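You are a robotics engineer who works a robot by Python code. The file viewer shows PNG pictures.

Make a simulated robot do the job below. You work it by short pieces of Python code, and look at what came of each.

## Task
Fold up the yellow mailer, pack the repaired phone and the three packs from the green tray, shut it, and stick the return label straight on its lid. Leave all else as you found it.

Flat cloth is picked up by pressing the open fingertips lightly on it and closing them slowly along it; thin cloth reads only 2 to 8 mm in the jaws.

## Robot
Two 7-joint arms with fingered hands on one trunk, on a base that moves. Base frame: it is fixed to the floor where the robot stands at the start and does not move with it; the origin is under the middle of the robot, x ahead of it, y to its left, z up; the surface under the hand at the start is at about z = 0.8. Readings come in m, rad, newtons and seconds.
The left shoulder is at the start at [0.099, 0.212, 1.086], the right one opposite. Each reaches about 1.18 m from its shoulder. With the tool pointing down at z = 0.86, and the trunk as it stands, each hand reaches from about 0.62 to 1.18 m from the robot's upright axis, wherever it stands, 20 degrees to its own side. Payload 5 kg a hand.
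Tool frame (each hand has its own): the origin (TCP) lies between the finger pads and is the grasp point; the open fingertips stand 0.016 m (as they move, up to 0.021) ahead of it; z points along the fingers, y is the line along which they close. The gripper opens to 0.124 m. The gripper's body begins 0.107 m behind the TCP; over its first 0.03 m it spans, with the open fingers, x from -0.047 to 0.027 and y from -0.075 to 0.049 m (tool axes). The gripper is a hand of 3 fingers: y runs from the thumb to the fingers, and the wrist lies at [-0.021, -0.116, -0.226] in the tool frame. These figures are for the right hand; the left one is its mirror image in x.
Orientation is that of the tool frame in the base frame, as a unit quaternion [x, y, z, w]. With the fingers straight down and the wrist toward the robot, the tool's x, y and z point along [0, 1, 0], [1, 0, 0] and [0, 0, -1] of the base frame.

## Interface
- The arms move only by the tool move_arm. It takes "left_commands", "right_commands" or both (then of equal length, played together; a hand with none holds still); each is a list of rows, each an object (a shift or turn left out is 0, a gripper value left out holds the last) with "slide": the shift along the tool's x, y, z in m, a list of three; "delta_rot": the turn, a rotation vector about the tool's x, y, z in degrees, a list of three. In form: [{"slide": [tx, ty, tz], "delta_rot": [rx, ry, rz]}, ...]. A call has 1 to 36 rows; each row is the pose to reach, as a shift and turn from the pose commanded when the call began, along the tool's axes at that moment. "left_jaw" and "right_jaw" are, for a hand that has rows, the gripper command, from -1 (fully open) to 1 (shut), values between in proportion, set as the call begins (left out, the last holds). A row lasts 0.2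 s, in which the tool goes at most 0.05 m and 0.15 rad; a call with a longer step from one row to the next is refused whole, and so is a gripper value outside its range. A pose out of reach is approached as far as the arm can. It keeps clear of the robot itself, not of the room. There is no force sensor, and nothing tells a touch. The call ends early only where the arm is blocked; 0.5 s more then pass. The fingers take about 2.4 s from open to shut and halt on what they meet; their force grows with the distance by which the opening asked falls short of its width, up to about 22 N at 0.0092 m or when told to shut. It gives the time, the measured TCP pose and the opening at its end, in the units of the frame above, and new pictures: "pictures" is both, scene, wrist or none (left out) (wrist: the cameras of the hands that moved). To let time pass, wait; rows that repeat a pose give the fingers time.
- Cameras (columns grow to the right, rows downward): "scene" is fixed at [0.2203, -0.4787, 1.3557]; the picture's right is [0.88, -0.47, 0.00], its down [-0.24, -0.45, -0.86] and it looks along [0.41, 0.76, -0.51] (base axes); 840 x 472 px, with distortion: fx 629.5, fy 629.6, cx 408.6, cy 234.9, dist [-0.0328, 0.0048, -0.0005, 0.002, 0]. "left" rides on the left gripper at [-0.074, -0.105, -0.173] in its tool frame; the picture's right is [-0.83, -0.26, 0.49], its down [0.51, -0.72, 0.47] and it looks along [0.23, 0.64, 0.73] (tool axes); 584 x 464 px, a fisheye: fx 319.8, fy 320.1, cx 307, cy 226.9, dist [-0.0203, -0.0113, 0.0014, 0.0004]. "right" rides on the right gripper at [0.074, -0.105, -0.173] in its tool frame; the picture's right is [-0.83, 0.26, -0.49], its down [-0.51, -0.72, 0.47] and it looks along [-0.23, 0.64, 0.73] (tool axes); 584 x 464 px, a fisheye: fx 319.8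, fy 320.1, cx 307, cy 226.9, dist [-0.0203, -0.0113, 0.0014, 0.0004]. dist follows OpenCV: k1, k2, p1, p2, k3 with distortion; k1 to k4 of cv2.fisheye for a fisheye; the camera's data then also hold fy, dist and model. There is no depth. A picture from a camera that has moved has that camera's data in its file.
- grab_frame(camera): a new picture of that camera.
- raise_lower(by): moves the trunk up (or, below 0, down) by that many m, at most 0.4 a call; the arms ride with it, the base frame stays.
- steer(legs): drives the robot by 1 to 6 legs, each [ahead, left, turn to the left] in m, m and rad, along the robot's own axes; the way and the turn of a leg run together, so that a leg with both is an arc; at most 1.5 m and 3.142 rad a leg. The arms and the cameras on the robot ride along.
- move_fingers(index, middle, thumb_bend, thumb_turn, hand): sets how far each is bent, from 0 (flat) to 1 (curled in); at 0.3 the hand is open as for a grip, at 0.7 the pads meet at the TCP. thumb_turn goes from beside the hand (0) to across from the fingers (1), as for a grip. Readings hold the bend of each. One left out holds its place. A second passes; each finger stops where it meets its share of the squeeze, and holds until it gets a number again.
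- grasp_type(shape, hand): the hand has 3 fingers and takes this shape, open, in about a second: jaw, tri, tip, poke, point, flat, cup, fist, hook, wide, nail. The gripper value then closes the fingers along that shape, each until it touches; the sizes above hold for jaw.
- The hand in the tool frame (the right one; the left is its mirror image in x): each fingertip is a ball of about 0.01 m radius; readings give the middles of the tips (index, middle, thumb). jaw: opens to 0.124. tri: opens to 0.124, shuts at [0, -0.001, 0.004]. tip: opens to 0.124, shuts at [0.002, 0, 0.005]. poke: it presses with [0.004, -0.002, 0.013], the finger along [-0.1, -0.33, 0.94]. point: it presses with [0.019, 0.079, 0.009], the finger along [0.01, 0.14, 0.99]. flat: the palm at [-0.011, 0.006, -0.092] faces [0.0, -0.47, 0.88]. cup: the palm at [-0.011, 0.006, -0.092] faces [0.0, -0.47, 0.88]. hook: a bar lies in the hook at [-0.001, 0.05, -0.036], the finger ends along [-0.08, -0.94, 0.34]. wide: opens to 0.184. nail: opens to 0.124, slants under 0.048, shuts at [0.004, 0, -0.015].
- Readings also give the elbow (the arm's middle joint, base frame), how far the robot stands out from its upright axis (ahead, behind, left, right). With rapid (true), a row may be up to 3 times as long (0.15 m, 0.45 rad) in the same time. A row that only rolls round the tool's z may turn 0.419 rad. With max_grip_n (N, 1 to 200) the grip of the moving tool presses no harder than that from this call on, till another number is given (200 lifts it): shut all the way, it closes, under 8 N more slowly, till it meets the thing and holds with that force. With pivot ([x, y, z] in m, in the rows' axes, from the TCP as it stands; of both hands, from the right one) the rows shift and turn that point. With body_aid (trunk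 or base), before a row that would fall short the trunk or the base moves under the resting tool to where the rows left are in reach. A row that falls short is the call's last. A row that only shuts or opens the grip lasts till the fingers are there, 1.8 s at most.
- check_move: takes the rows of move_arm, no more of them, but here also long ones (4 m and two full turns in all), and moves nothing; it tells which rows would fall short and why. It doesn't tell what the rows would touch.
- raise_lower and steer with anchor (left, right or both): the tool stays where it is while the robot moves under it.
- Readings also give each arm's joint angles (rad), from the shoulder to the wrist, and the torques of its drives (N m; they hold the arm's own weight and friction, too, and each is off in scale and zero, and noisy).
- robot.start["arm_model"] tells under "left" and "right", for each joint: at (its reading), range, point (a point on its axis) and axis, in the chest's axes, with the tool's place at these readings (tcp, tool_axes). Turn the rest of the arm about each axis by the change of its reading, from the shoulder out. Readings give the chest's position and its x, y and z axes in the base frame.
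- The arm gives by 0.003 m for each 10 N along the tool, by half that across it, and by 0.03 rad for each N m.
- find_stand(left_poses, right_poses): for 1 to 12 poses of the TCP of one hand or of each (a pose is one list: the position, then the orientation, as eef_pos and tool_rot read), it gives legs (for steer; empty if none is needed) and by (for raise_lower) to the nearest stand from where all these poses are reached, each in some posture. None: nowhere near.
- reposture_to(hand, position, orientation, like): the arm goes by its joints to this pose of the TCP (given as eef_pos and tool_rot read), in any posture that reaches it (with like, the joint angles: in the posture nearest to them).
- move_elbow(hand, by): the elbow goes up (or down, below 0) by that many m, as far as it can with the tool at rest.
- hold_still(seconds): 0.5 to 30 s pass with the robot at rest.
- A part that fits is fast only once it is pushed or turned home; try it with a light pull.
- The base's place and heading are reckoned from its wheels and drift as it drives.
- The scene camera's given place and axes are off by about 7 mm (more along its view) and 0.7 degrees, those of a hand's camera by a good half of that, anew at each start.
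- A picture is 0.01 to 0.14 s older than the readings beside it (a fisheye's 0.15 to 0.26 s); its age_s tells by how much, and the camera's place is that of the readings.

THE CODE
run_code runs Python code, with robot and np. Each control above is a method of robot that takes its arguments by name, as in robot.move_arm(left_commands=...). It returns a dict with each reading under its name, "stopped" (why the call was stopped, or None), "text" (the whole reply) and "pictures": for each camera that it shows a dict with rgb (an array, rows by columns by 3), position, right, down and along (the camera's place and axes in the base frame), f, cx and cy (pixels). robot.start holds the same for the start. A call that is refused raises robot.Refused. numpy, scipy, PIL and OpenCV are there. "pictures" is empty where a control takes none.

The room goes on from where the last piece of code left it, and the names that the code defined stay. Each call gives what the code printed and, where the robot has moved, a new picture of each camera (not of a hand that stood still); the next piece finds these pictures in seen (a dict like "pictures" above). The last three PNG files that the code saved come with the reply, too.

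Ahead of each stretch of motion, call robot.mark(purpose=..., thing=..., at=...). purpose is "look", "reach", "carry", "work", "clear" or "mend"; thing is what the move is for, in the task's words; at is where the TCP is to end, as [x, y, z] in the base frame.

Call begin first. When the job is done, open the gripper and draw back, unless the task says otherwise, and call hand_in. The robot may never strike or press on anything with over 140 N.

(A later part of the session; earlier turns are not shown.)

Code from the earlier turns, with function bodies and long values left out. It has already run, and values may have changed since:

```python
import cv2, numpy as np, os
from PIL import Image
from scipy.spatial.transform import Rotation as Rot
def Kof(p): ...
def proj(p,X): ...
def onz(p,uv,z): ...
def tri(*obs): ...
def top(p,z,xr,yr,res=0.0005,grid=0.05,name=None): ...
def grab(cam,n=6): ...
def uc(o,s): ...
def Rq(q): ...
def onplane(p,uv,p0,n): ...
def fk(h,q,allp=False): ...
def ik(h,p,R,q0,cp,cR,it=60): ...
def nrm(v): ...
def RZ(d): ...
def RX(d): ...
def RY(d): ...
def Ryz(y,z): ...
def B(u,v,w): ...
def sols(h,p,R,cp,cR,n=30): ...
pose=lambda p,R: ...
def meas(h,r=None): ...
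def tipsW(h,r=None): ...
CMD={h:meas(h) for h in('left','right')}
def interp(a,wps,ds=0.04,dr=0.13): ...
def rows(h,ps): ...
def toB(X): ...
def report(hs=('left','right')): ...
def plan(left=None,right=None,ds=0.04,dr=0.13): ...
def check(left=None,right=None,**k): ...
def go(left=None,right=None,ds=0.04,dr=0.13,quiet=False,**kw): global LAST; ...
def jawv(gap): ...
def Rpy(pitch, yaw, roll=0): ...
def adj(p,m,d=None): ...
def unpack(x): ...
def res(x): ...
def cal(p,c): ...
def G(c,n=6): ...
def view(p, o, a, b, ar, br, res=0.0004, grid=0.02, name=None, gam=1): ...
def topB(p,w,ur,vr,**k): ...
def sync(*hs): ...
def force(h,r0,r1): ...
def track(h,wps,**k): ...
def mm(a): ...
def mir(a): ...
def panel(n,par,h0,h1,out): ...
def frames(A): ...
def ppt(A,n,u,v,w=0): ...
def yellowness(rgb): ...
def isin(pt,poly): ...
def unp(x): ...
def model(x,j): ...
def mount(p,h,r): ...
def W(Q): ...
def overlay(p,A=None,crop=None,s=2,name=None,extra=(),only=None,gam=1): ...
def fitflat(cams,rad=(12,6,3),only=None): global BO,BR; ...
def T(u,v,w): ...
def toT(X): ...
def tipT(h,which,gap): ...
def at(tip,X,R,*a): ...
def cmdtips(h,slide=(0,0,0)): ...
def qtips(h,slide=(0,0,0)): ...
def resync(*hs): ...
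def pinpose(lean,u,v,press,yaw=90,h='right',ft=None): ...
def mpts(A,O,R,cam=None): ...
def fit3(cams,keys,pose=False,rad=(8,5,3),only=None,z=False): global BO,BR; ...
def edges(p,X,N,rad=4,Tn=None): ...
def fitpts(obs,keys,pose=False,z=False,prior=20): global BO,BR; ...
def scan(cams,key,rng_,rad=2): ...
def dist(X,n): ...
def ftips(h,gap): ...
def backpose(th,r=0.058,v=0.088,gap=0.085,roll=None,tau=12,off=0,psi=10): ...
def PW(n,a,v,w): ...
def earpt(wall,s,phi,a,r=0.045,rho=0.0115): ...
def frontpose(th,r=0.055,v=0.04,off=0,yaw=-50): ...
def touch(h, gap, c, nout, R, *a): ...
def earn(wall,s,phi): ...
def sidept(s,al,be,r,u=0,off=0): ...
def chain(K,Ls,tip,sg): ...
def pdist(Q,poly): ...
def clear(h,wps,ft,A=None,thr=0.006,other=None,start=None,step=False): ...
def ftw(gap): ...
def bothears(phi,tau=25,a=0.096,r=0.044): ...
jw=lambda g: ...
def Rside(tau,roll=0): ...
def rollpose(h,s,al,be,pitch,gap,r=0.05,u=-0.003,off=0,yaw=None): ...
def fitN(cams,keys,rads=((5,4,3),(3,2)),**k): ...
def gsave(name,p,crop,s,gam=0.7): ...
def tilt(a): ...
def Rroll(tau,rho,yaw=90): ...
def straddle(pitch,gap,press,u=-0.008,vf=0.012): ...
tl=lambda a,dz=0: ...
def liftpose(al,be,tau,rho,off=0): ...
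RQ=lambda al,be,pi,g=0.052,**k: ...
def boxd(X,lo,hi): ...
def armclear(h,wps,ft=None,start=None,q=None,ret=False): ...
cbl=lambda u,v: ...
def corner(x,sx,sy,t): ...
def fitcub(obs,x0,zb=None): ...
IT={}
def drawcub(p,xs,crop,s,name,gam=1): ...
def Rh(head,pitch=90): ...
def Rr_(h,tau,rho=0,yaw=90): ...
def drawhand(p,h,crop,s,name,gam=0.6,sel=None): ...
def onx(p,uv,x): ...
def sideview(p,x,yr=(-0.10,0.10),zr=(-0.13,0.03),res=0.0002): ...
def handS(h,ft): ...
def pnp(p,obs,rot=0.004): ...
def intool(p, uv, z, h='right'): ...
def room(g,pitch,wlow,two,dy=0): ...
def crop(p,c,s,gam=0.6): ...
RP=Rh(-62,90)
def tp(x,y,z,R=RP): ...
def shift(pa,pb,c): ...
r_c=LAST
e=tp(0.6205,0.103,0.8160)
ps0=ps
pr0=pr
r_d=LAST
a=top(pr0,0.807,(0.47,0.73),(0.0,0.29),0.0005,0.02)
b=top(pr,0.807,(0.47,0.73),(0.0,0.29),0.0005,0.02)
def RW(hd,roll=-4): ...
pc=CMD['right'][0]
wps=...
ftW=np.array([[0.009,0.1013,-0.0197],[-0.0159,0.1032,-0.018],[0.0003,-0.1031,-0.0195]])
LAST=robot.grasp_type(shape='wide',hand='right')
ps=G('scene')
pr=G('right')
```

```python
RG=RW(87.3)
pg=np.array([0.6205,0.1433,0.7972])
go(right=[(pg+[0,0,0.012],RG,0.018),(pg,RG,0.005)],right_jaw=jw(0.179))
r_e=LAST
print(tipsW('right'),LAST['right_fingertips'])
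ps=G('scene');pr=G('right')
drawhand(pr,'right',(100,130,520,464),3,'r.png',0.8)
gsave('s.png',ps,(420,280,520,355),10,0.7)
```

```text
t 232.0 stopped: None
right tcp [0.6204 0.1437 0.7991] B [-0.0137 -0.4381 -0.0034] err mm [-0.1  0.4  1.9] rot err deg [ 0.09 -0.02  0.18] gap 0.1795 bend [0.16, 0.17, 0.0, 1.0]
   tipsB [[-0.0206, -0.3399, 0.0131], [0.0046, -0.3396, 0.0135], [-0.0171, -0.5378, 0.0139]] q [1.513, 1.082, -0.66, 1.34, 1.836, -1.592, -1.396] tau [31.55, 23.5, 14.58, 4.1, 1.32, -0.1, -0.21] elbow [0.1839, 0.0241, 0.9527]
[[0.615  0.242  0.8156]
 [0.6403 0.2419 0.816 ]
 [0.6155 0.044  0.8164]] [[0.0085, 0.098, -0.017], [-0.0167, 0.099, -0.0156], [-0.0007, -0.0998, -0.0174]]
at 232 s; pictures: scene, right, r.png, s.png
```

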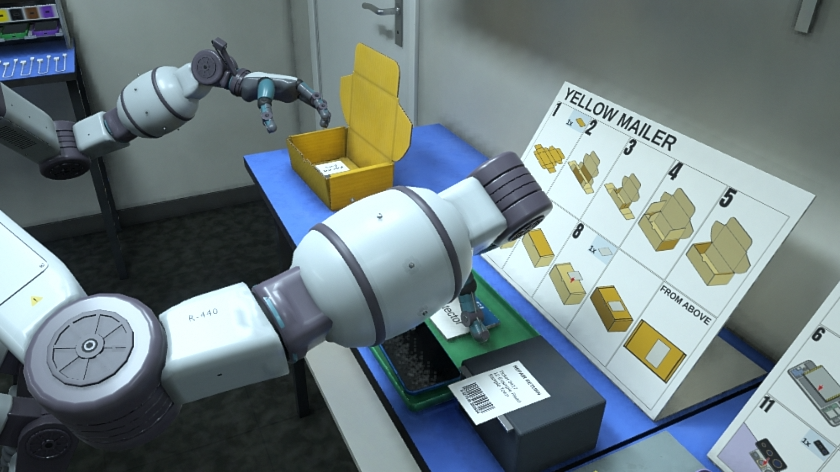

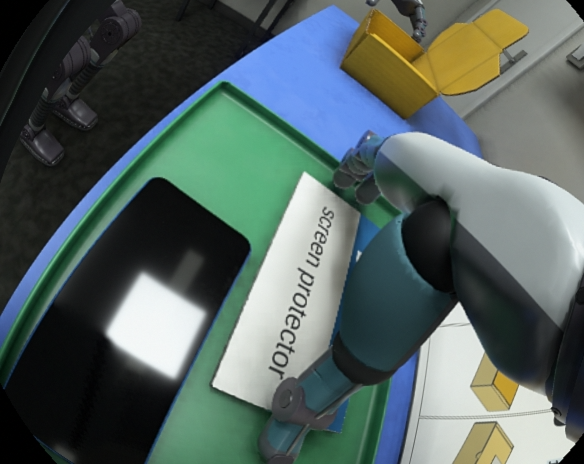

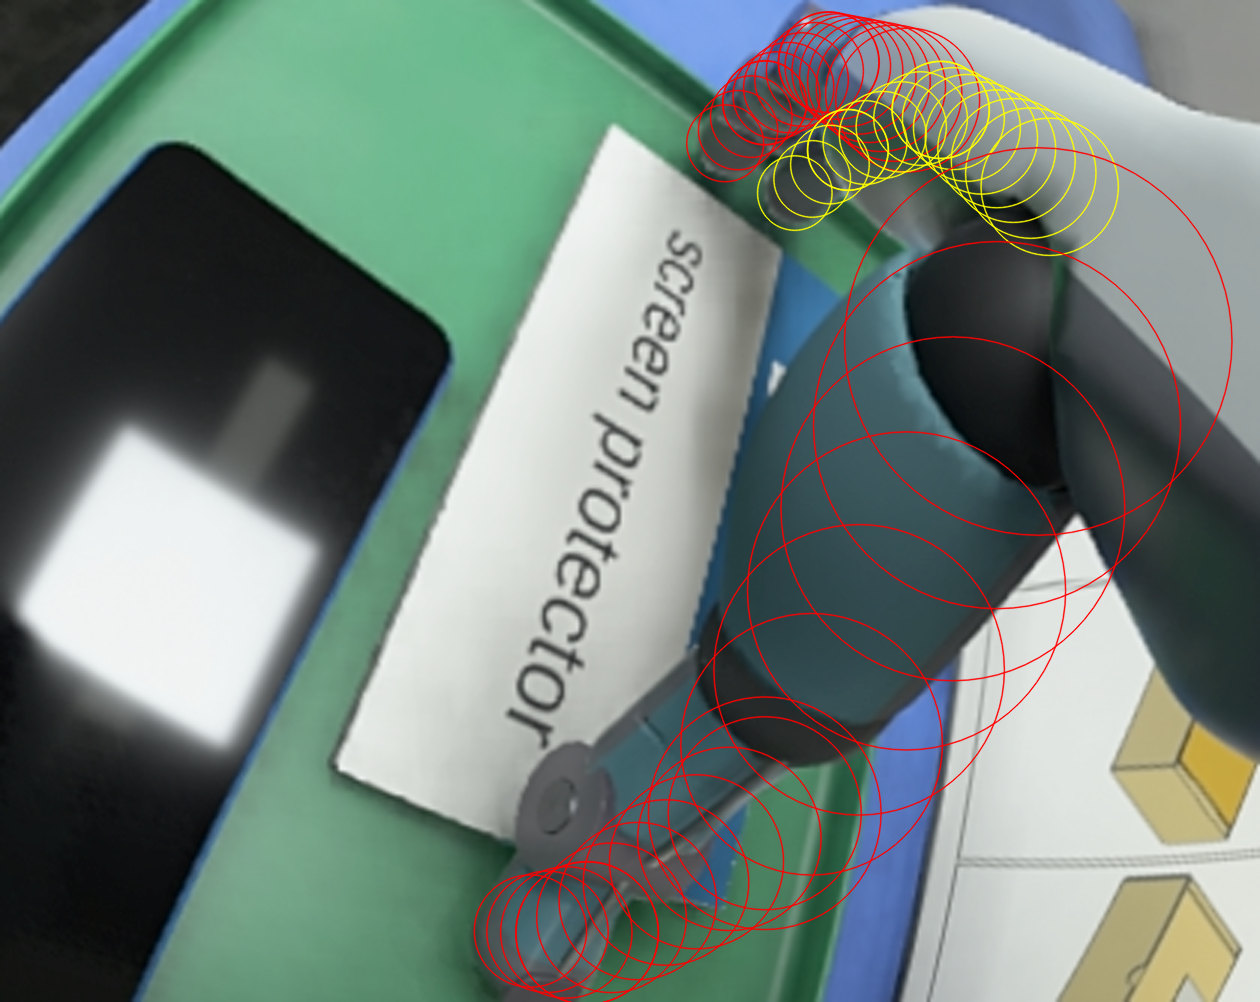

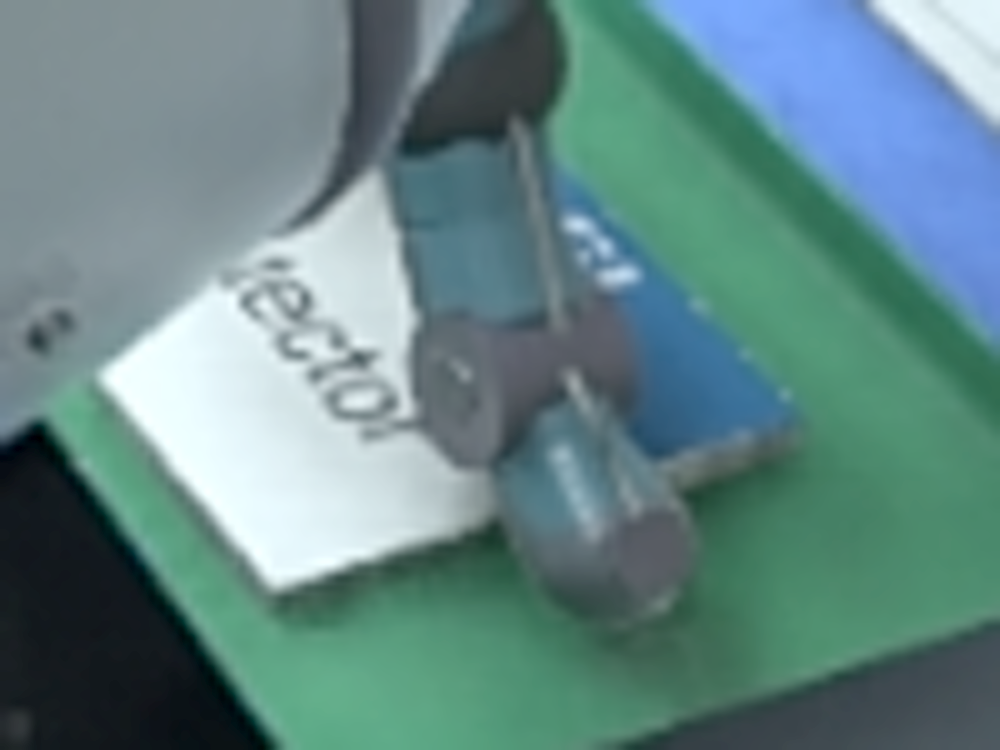

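```python
pg=pg-[0,0,0.0022]
go(right=[(pg,RG,0.003)],quiet=True); r_e=LAST; print(tipsW('right'))
go(right=[(pg,RG)],right_jaw=1,max_grip_n=12)
r_f=LAST
print(tipsW('right'),LAST['right_fingertips'],force('right',r_e,r_f))
ps=G('scene');pr=G('right')
gsave('r.png',pr,(180,120,420,464),3,0.7)
gsave('s.png',ps,(420,280,520,355),10,0.7)
```

```text
[[0.6146 0.2423 0.8148]
 [0.6399 0.2421 0.8152]
 [0.6143 0.0443 0.8151]]
t 233.3 stopped: None
right tcp [0.6195 0.1452 0.8002] B [-0.0146 -0.4366 -0.0023] err mm [-1.   1.9  5.2] rot err deg [ 0.66 -0.26  0.09] gap 0.1698 bend [0.2, 0.19, 0.06, 1.0]
   tipsB [[-0.0198, -0.3441, 0.0096], [0.0035, -0.3401, 0.0119], [-0.0181, -0.5345, 0.0092]] q [1.51, 1.082, -0.656, 1.339, 1.845, -1.59, -1.398] tau [26.64, 23.49, 10.64, 2.2, -0.16, -0.43, -0.24] elbow [0.1839, 0.0241, 0.9527]
[[0.6158 0.2377 0.8121]
 [0.6392 0.2413 0.8144]
 [0.6145 0.0474 0.8117]] [[0.0071, 0.0924, -0.0114], [-0.0162, 0.0971, -0.0119], [-0.0004, -0.0978, -0.0126]] [-0.  -2.2 -5.9]
at 233 s; pictures: scene, right, r.png, s.png
```

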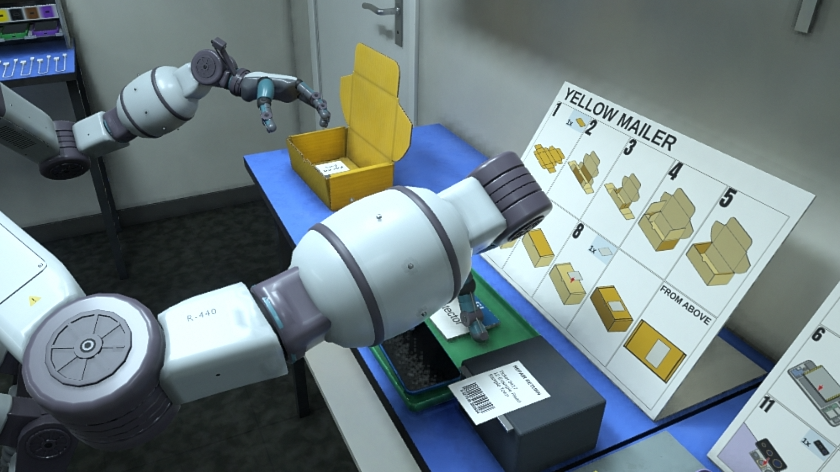

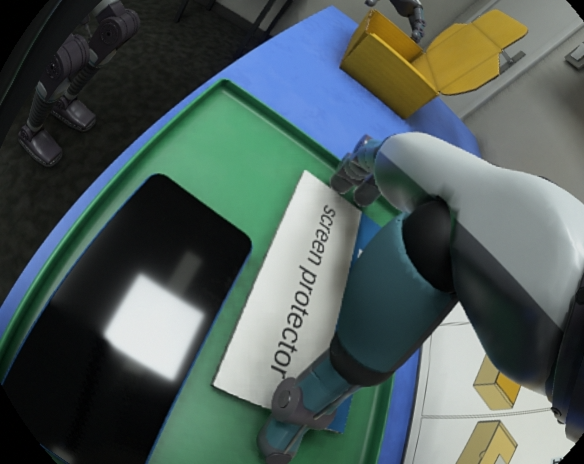

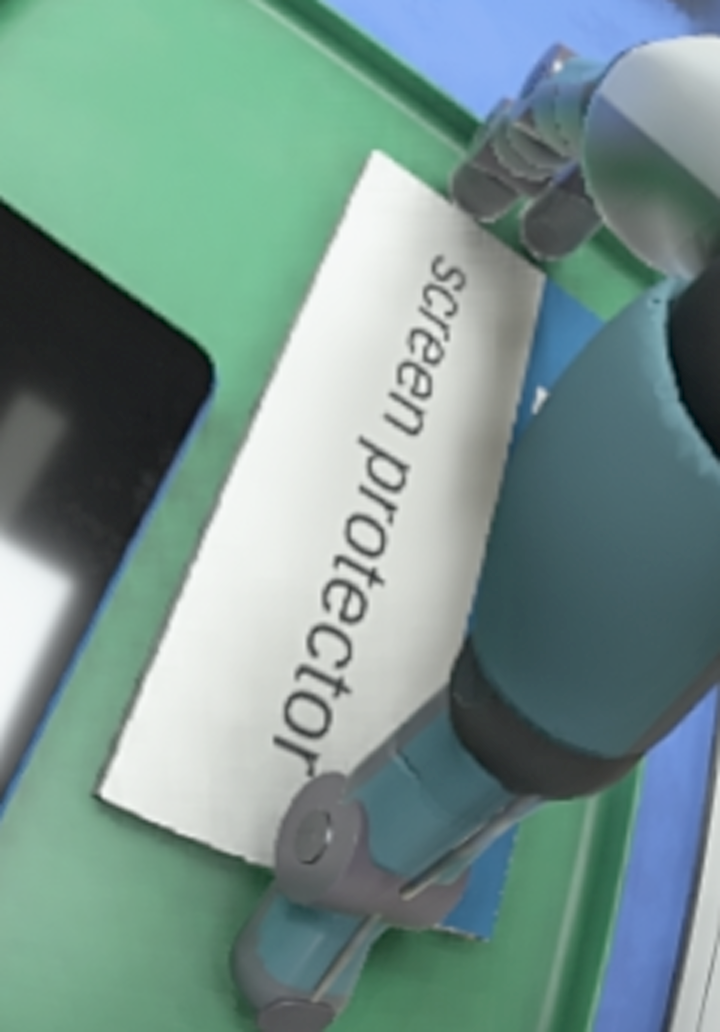

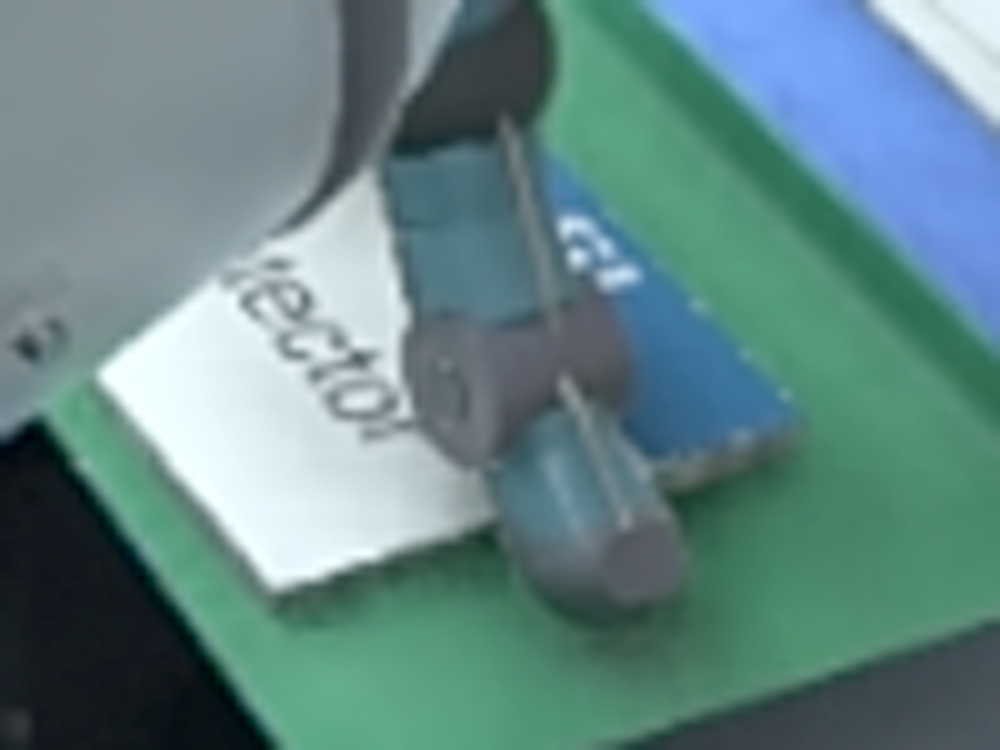

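```python
go(right=[(pg+[0,0,0.0042],RG,0.0011)],right_jaw=1,max_grip_n=20)
r_g=LAST
print(tipsW('right'),LAST['right_fingertips'],force('right',r_e,r_g))
ps=G('scene');pr=G('right')
gsave('r.png',pr,(180,120,420,464),3,0.7)
gsave('s.png',ps,(420,280,520,355),10,0.7)
```

```text
t 234.6 stopped: None
right tcp [0.6203 0.1456 0.8042] B [-0.0139 -0.4362  0.0017] err mm [-0.2  2.3  5. ] rot err deg [ 1.34 -0.39  0.22] gap 0.1671 bend [0.2, 0.21, 0.0, 1.0]
   tipsB [[-0.021, -0.3442, 0.0157], [0.0051, -0.3448, 0.0114], [-0.0175, -0.533, 0.0127]] q [1.511, 1.08, -0.649, 1.333, 1.857, -1.595, -1.401] tau [26.28, 24.78, 10.32, 2.12, -0.81, -0.5, -0.27] elbow [0.1836, 0.0246, 0.9526]
[[0.6146 0.2376 0.8182]
 [0.6407 0.2367 0.8139]
 [0.6151 0.0488 0.8152]] [[0.0087, 0.092, -0.0125], [-0.017, 0.0921, -0.0063], [0.0, -0.0966, -0.0133]] [ 0.  -4.1 -6.7]
at 236 s; pictures: scene, right, r.png, s.png
```

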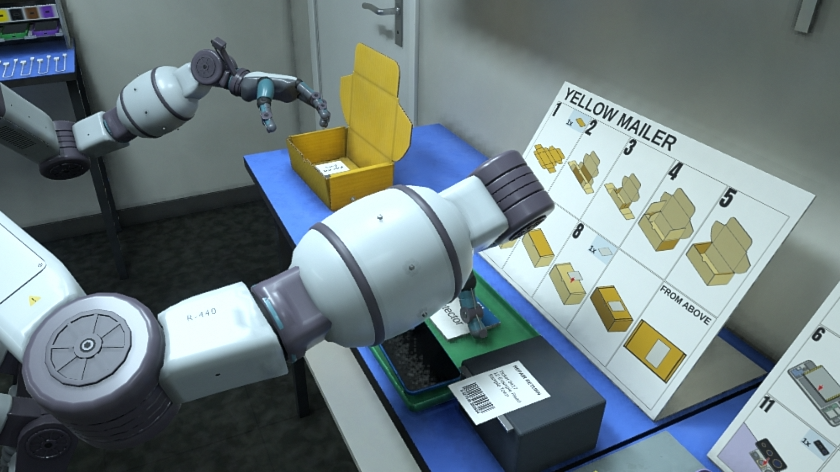

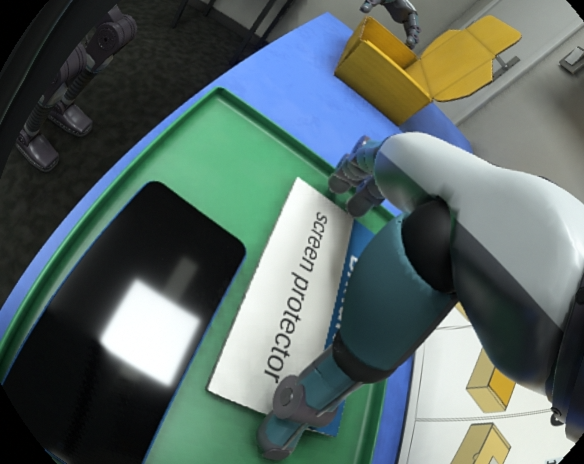

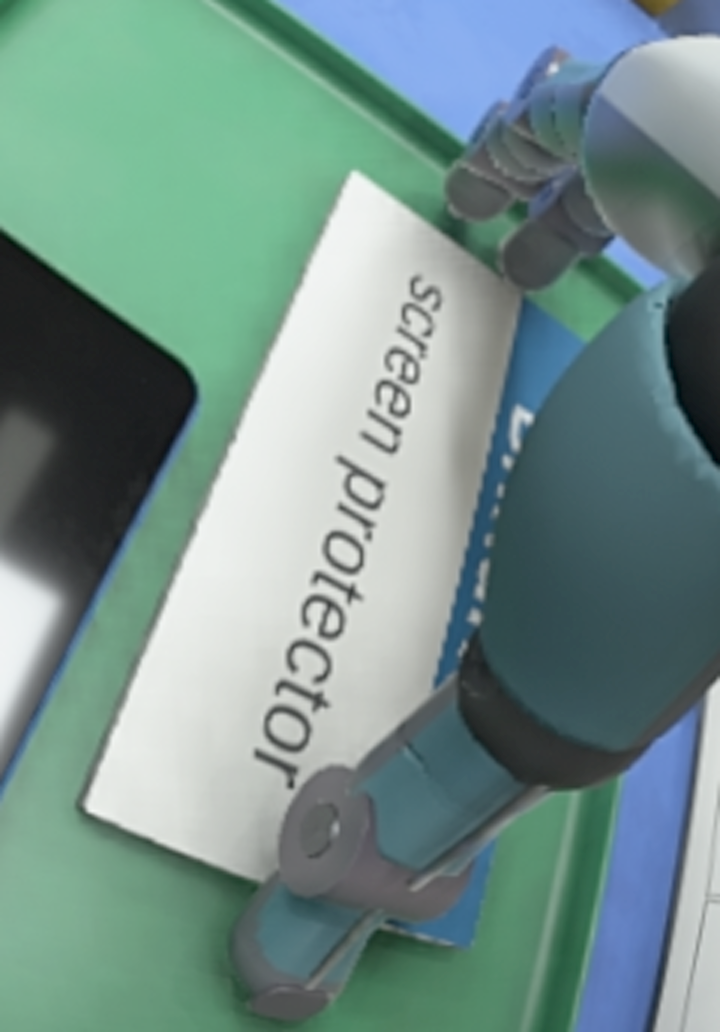

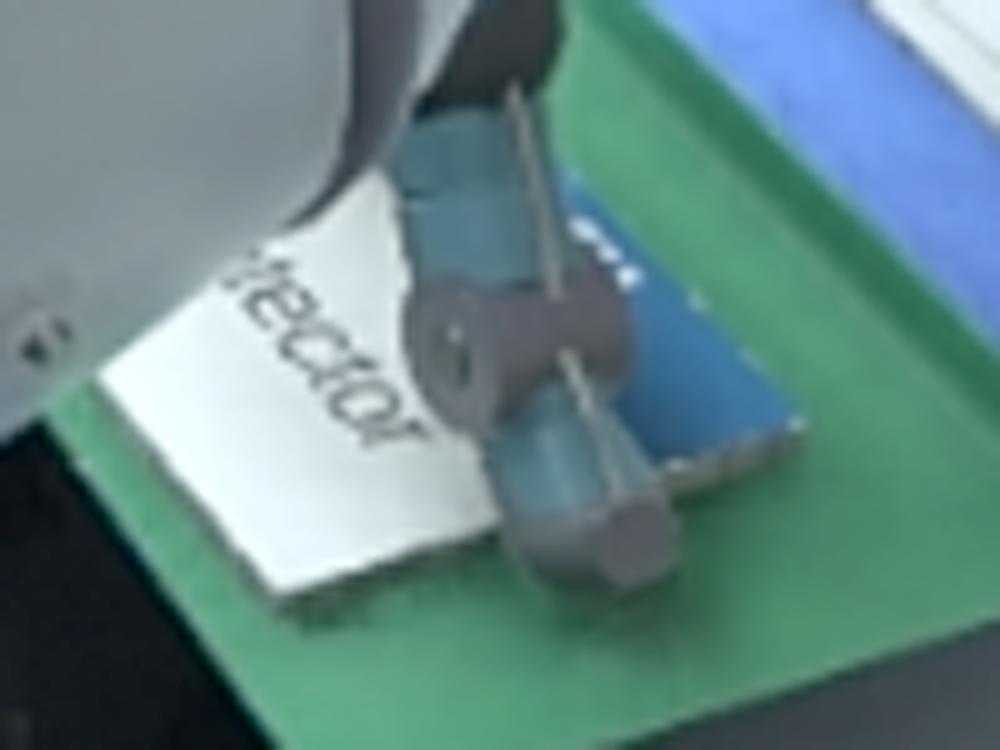

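```python
ft=np.array(LAST['right_fingertips']); tw=tipsW('right')
tgt=np.array([[tw[0,0],tw[0,1],0.8135],[tw[1,0],tw[1,1],0.8133],[tw[2,0],tw[2,1],0.8105]])
Rf=Rot.align_vectors(tgt-tgt.mean(0),ft-ft.mean(0))[0].as_matrix(); pf=tgt.mean(0)-Rf@ft.mean(0)
print(pf,pf-CMD['right'][0],np.degrees(Rot.from_matrix(CMD['right'][1].T@Rf).as_rotvec()),(pf+ft@Rf.T).round(4))
track('right',[(pf,Rf)])
armclear('right',[(pf,Rf),(pf+[-0.068,-0.03,0.012],Rf)],ft)
```

```text
[0.6221 0.1456 0.8005] [0.0016 0.0023 0.0013] [-1.7869 -9.1098 -0.1149] [[0.6145 0.2376 0.8135]
 [0.6409 0.2367 0.8133]
 [0.6151 0.0489 0.8105]]
right q [ 1.41  1.14 -0.6   1.43  1.88 -1.44 -1.48] err 0.0000 margin 0.57 elbow [0.149 0.01  0.954] wrist [0.587 0.024 1.021]
right {'tray': (-11, 'middletip', 0), 'printer': (46, 'thumbtip', 5), 'card': (86, 'arm', 0), 'pack': (-10, 'indextip', 4), 'table': (0, 'middletip', 0)} margin 0.49 err 0.0000 q [ 1.25  1.33 -0.54  1.57  2.02 -1.36 -1.52]
at 236 s; pictures: none, as the robot has not moved
```

```python
go(right=[(pf,Rf)],dr=0.045,quiet=True); print(tipsW('right'),LAST['right_fingertips'])
go(right=[(pf,Rf)],right_jaw=1,max_grip_n=200)
r_g=LAST
print(tipsW('right'),LAST['right_fingertips'])
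ps=G('scene');pr=G('right')
gsave('r.png',pr,(180,120,420,464),3,0.7)
gsave('s.png',ps,(420,280,520,355),10,0.7)
```

```text
[[0.6147 0.2356 0.8164]
 [0.6392 0.2329 0.8159]
 [0.6157 0.054  0.8113]] [[0.0079, 0.0902, -0.0097], [-0.016, 0.0884, -0.0036], [0.0, -0.0913, -0.0083]]
t 238.2 stopped: None
right tcp [0.6211 0.1455 0.8059] B [-0.013  -0.4363  0.0034] err mm [-1.  -0.1  5.4] rot err deg [ 0.   -0.18  0.1 ] gap 0.1596 bend [0.22, 0.23, 0.0, 1.0]
   tipsB [[-0.0209, -0.3461, 0.0138], [0.0037, -0.3485, 0.0133], [-0.0171, -0.5277, 0.0087]] q [1.419, 1.154, -0.606, 1.443, 1.885, -1.431, -1.475] tau [25.29, 24.66, 11.91, 2.49, 0.76, 0.17, -0.15] elbow [0.1476, 0.0089, 0.9538]
[[0.6147 0.2357 0.8163]
 [0.6392 0.233  0.8158]
 [0.6157 0.0541 0.8112]] [[0.0079, 0.0902, -0.0097], [-0.016, 0.0884, -0.0036], [0.0, -0.0913, -0.0083]]
at 238 s; pictures: scene, right, r.png, s.png
```

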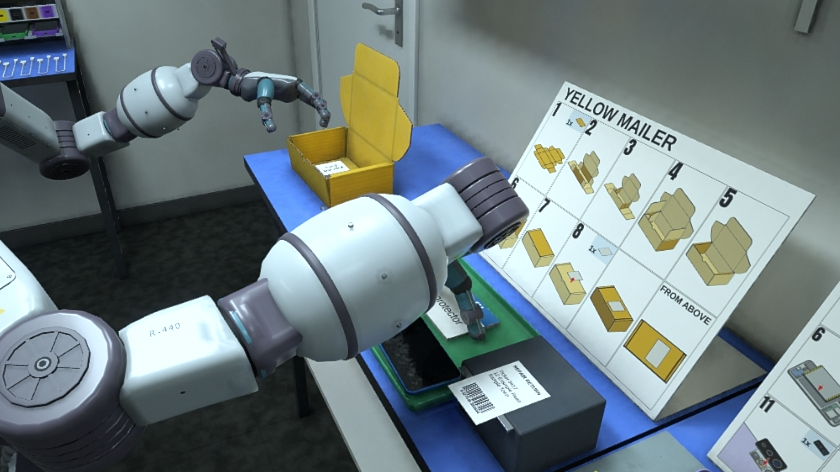

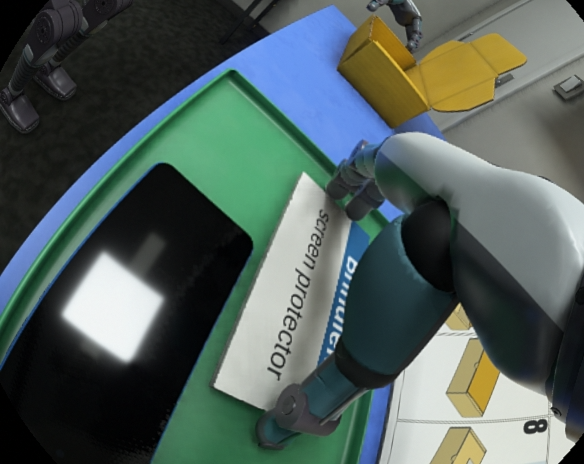

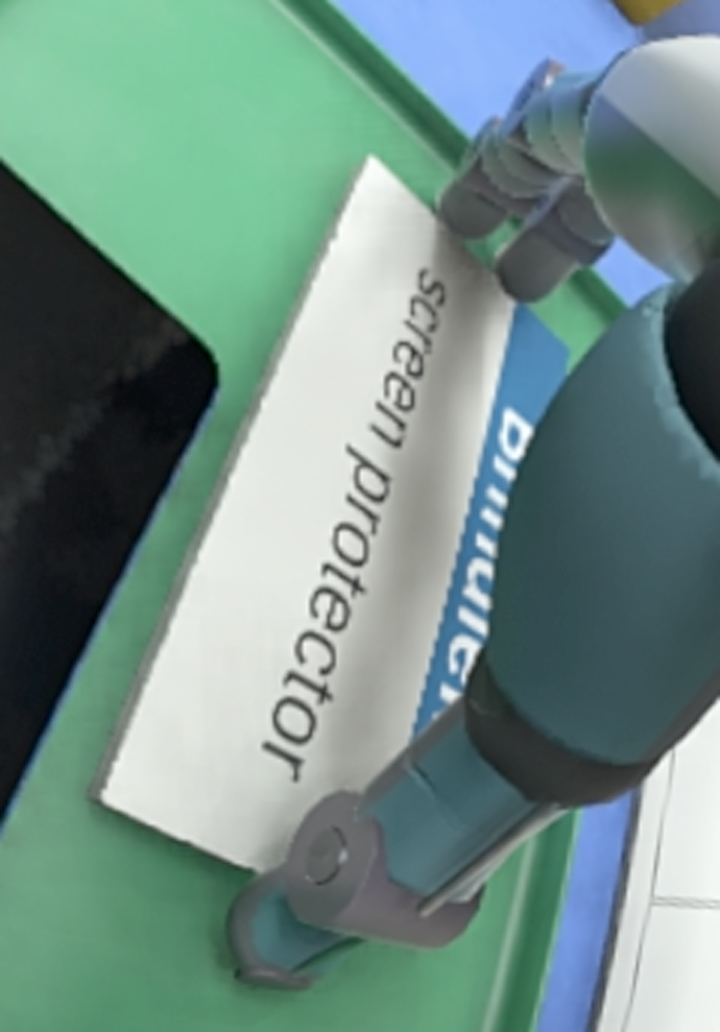

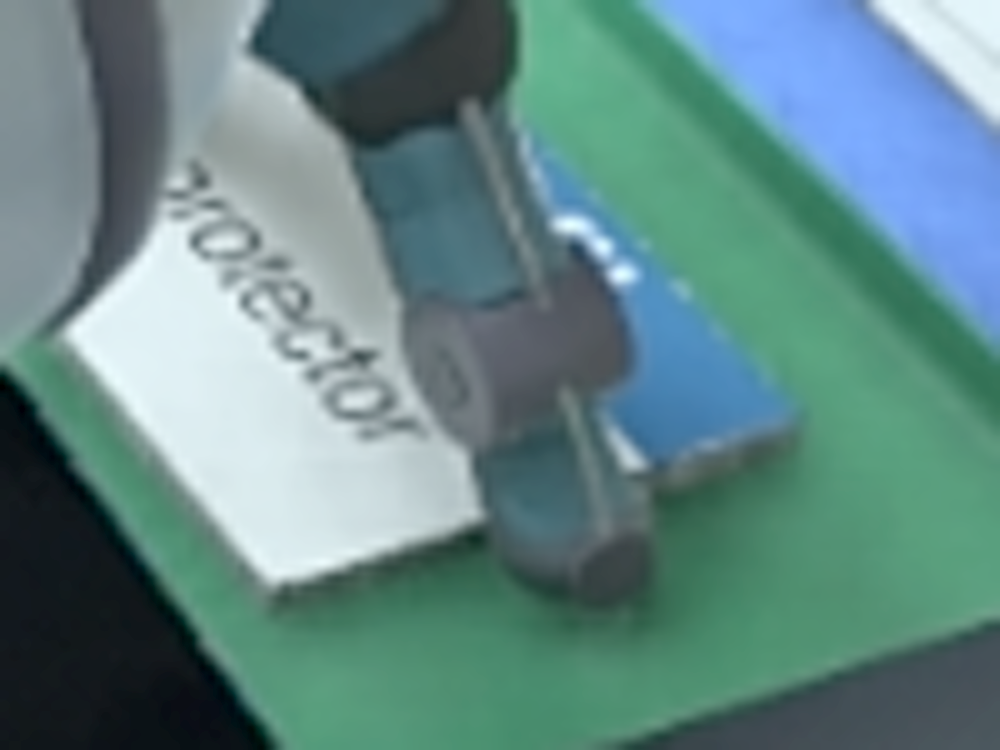

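```python
def ballov(p,crop,s,name,xs,rad=0.0105,gam=0.7,h='right'):
    im=cv2.resize(p['rgb'][crop[1]:crop[3],crop[0]:crop[2]],None,fx=s,fy=s,interpolation=cv2.INTER_CUBIC);im=(255*(im/255.)**gam).astype(np.uint8)
    f=lambda X:(((proj(p,X)-crop[:2]+.5)*s-.5)*16).astype(np.int32)
    for x in xs:
        for t in (1,0):
            o=np.array([corner(x,a,b,t) for a,b in[(-1,-1),(-1,1),(1,1),(1,-1)]]);d=np.concatenate([np.linspace(a,b,12) for a,b in zip(o,np.roll(o,-1,0))])
            cv2.polylines(im,[f(d)],True,(255,0,0) if t else (255,255,0),1,cv2.LINE_AA,4)
    for c in tipsW(h):
        d=nrm(c-p['position']);e1=nrm(np.cross(d,[0,0,1]));e2=np.cross(d,e1);a=np.linspace(0,2*np.pi,40)
        cv2.polylines(im,[f(c+rad*(np.outer(np.cos(a),e1)+np.outer(np.sin(a),e2)))],True,(0,255,255),1,cv2.LINE_AA,4)
    Image.fromarray(im).save(name)
ballov(pr,(290,150,390,240),11,'r.png',[IT['prot']])
ballov(pr,(200,360,340,464),9,'r2.png',[IT['prot']])
ballov(ps,(420,280,520,355),11,'s.png',[IT['prot']])
```

```text
at 238 s; pictures: r.png, r2.png, s.png
```

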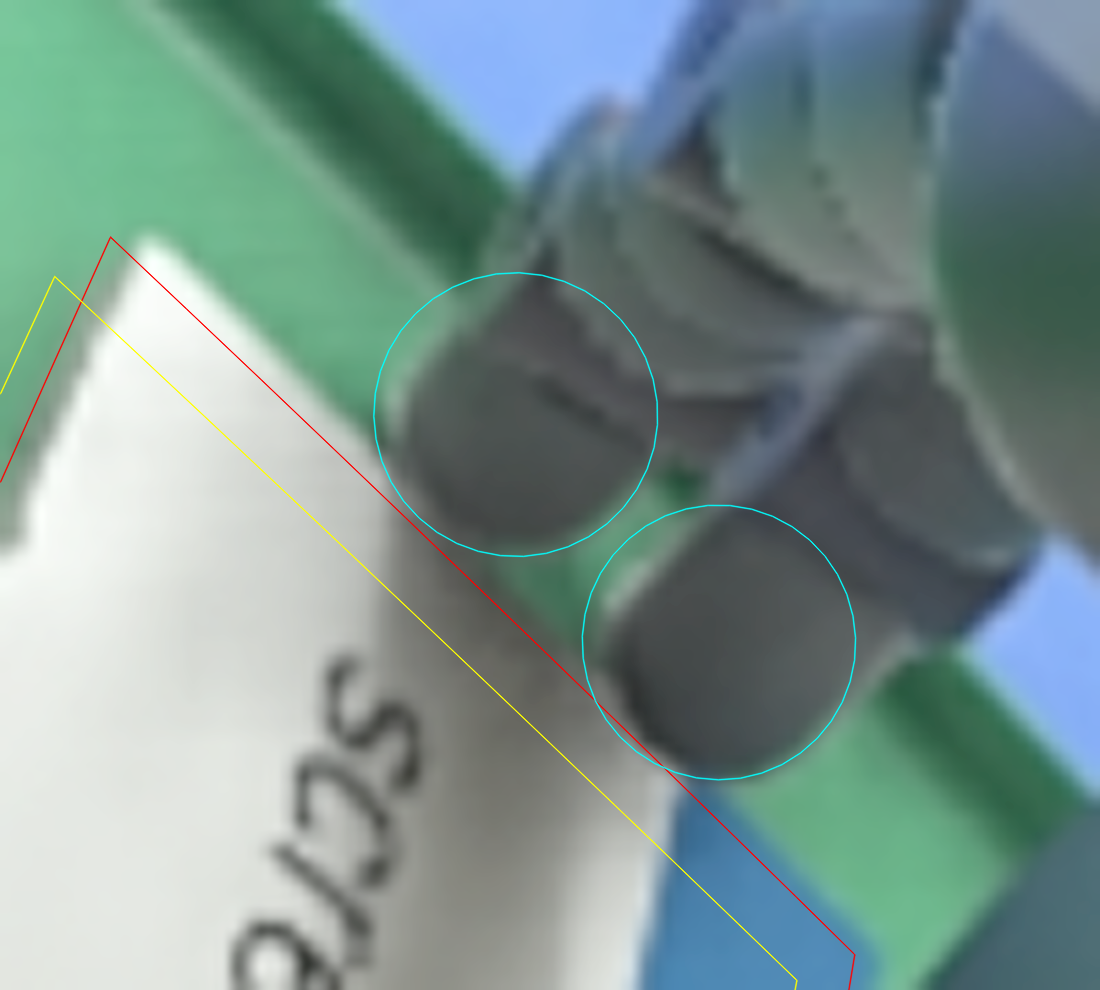

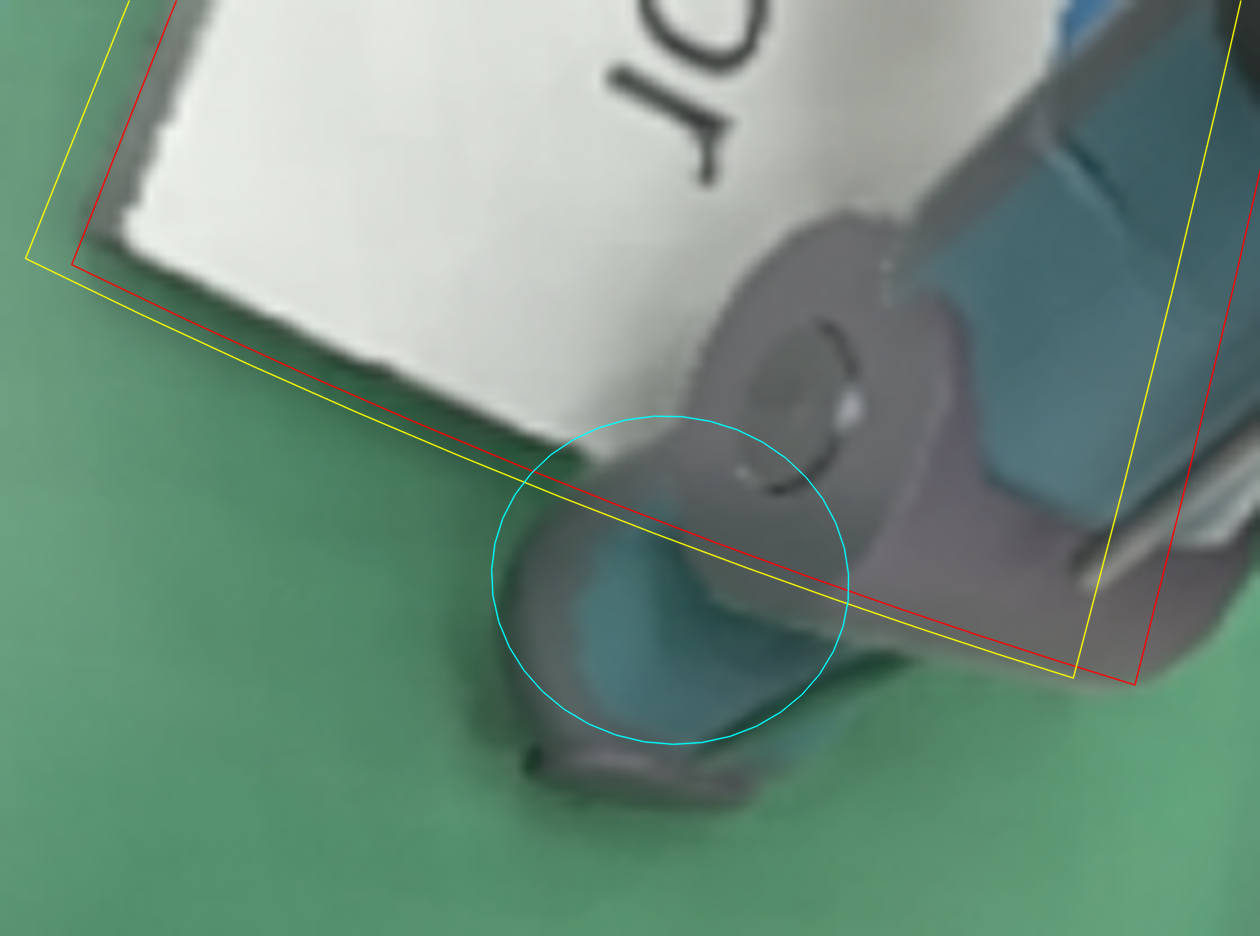

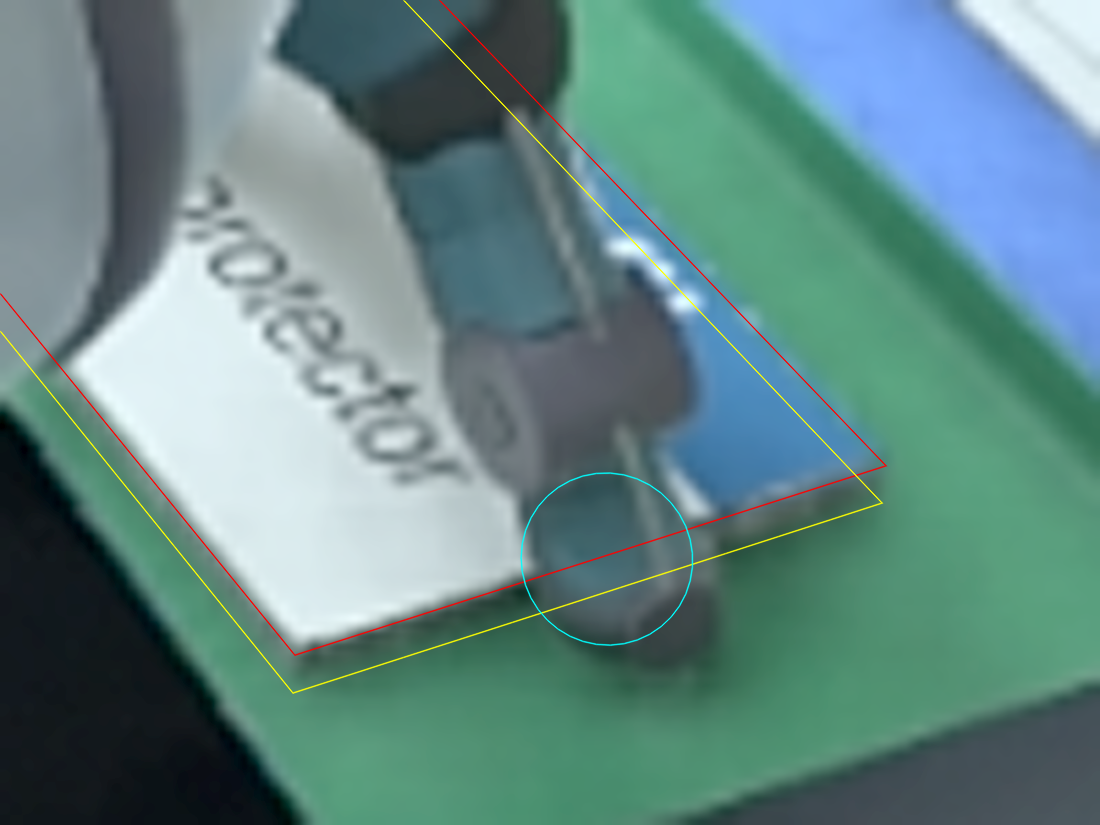

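```python
robot.mark(purpose='carry',thing='screen protector pack',at=(pf+[0,0,0.02]).round(3).tolist())
go(right=[(pf+[0,0,0.008],Rf,0.003),(pf+[0,0,0.020],Rf,0.005)])
print(tipsW('right'),LAST['right_fingertips'])
ps=G('scene');pr=G('right')
gsave('r.png',pr,(180,120,420,464),3,0.7)
gsave('s.png',ps,(420,270,520,345),10,0.7)
```

```text
t 239.9 stopped: None
right tcp [0.6211 0.1457 0.8197] B [-0.0131 -0.4361  0.0172] err mm [-1.   0.1 -0.8] rot err deg [-0.08 -0.06 -0.14] gap 0.1475 bend [0.25, 0.29, 0.0, 1.0]
   tipsB [[-0.0197, -0.3521, 0.0239], [0.0047, -0.3629, 0.0199], [-0.0164, -0.5203, 0.0196]] q [1.436, 1.155, -0.599, 1.449, 1.885, -1.45, -1.454] tau [29.58, 26.48, 14.99, 3.0, 1.52, 0.19, -0.2] elbow [0.1512, 0.0043, 0.9632]
[[0.6158 0.2297 0.8264]
 [0.64   0.2186 0.8224]
 [0.6164 0.0615 0.8221]] [[0.0077, 0.0839, -0.0062], [-0.0155, 0.0737, 0.0031], [-0.0001, -0.0842, -0.005]]
at 240 s; pictures: scene, right, r.png, s.png
```

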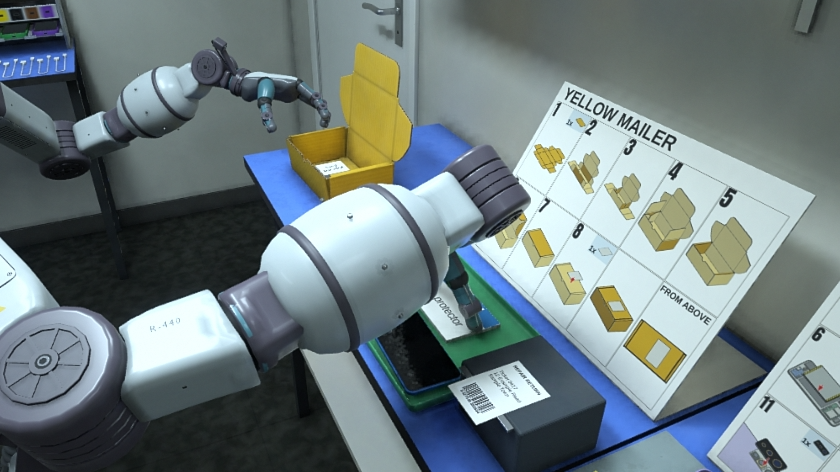

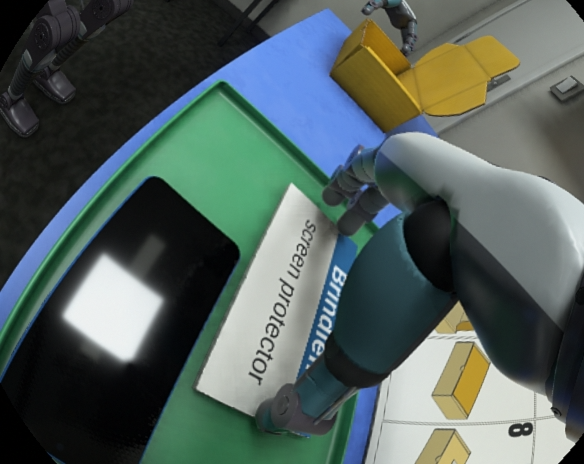

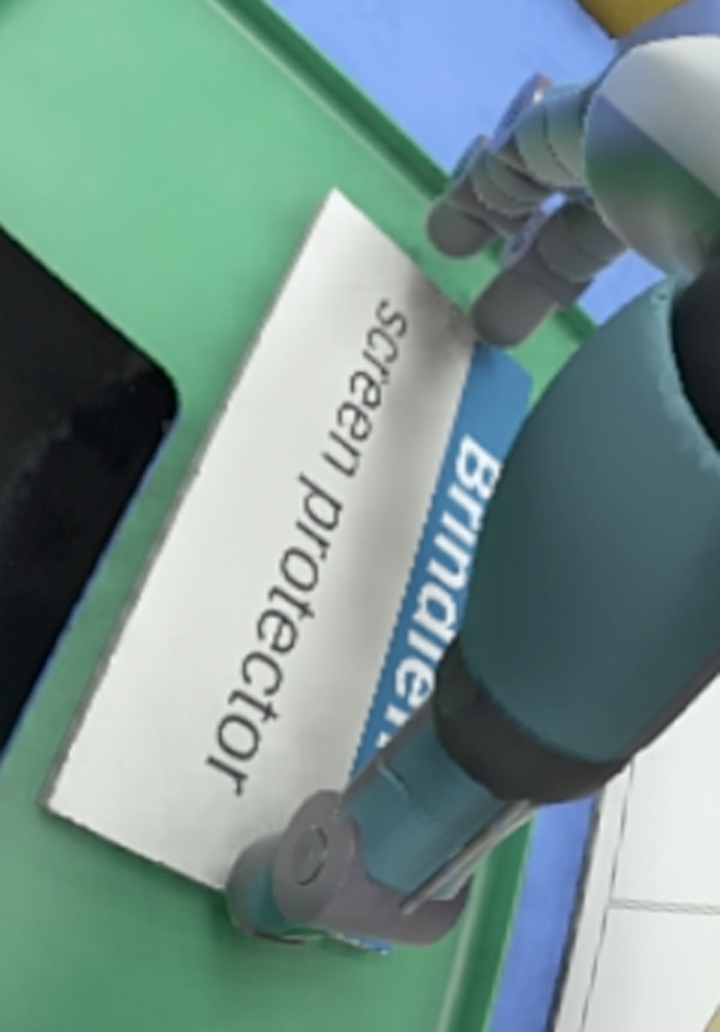

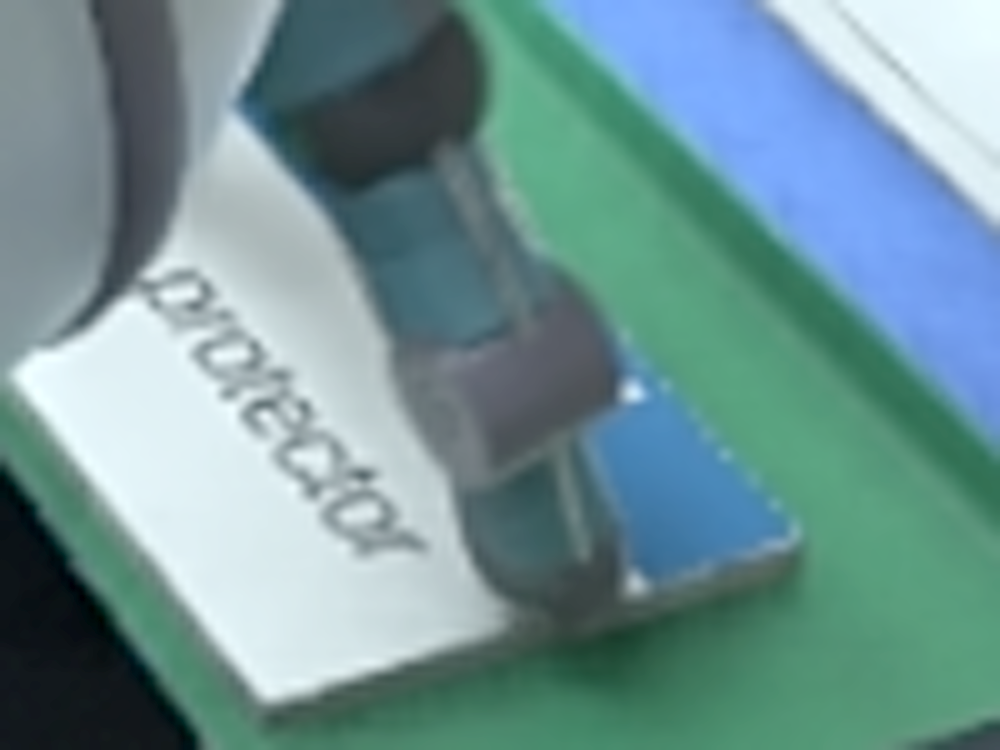

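```python
ps=G('scene');pr=G('right');pl=G('left')
IT['prot']=np.array([0.6212,0.1405,-2.7,0.085,0.170,0.808,0.802])
drawcub(pr,[IT['prot'],IT['phone']],(100,130,520,464),3,'r.png',0.9)
drawcub(ps,[IT['prot'],IT['phone']],(320,240,560,420),5,'s.png',0.9)
gsave('l.png',pl,(300,200,520,380),5,0.8)
print(LAST['left_joint angles'],LAST['left_fingertips'])
```

```text
[1.031, 0.675, -0.265, 1.963, 1.29, -0.918, 0.89] [[-0.0088, 0.0588, 0.0053], [0.0157, 0.0605, 0.0045], [0.0002, -0.0611, 0.0044]]
at 240 s; pictures: r.png, s.png, l.png
```

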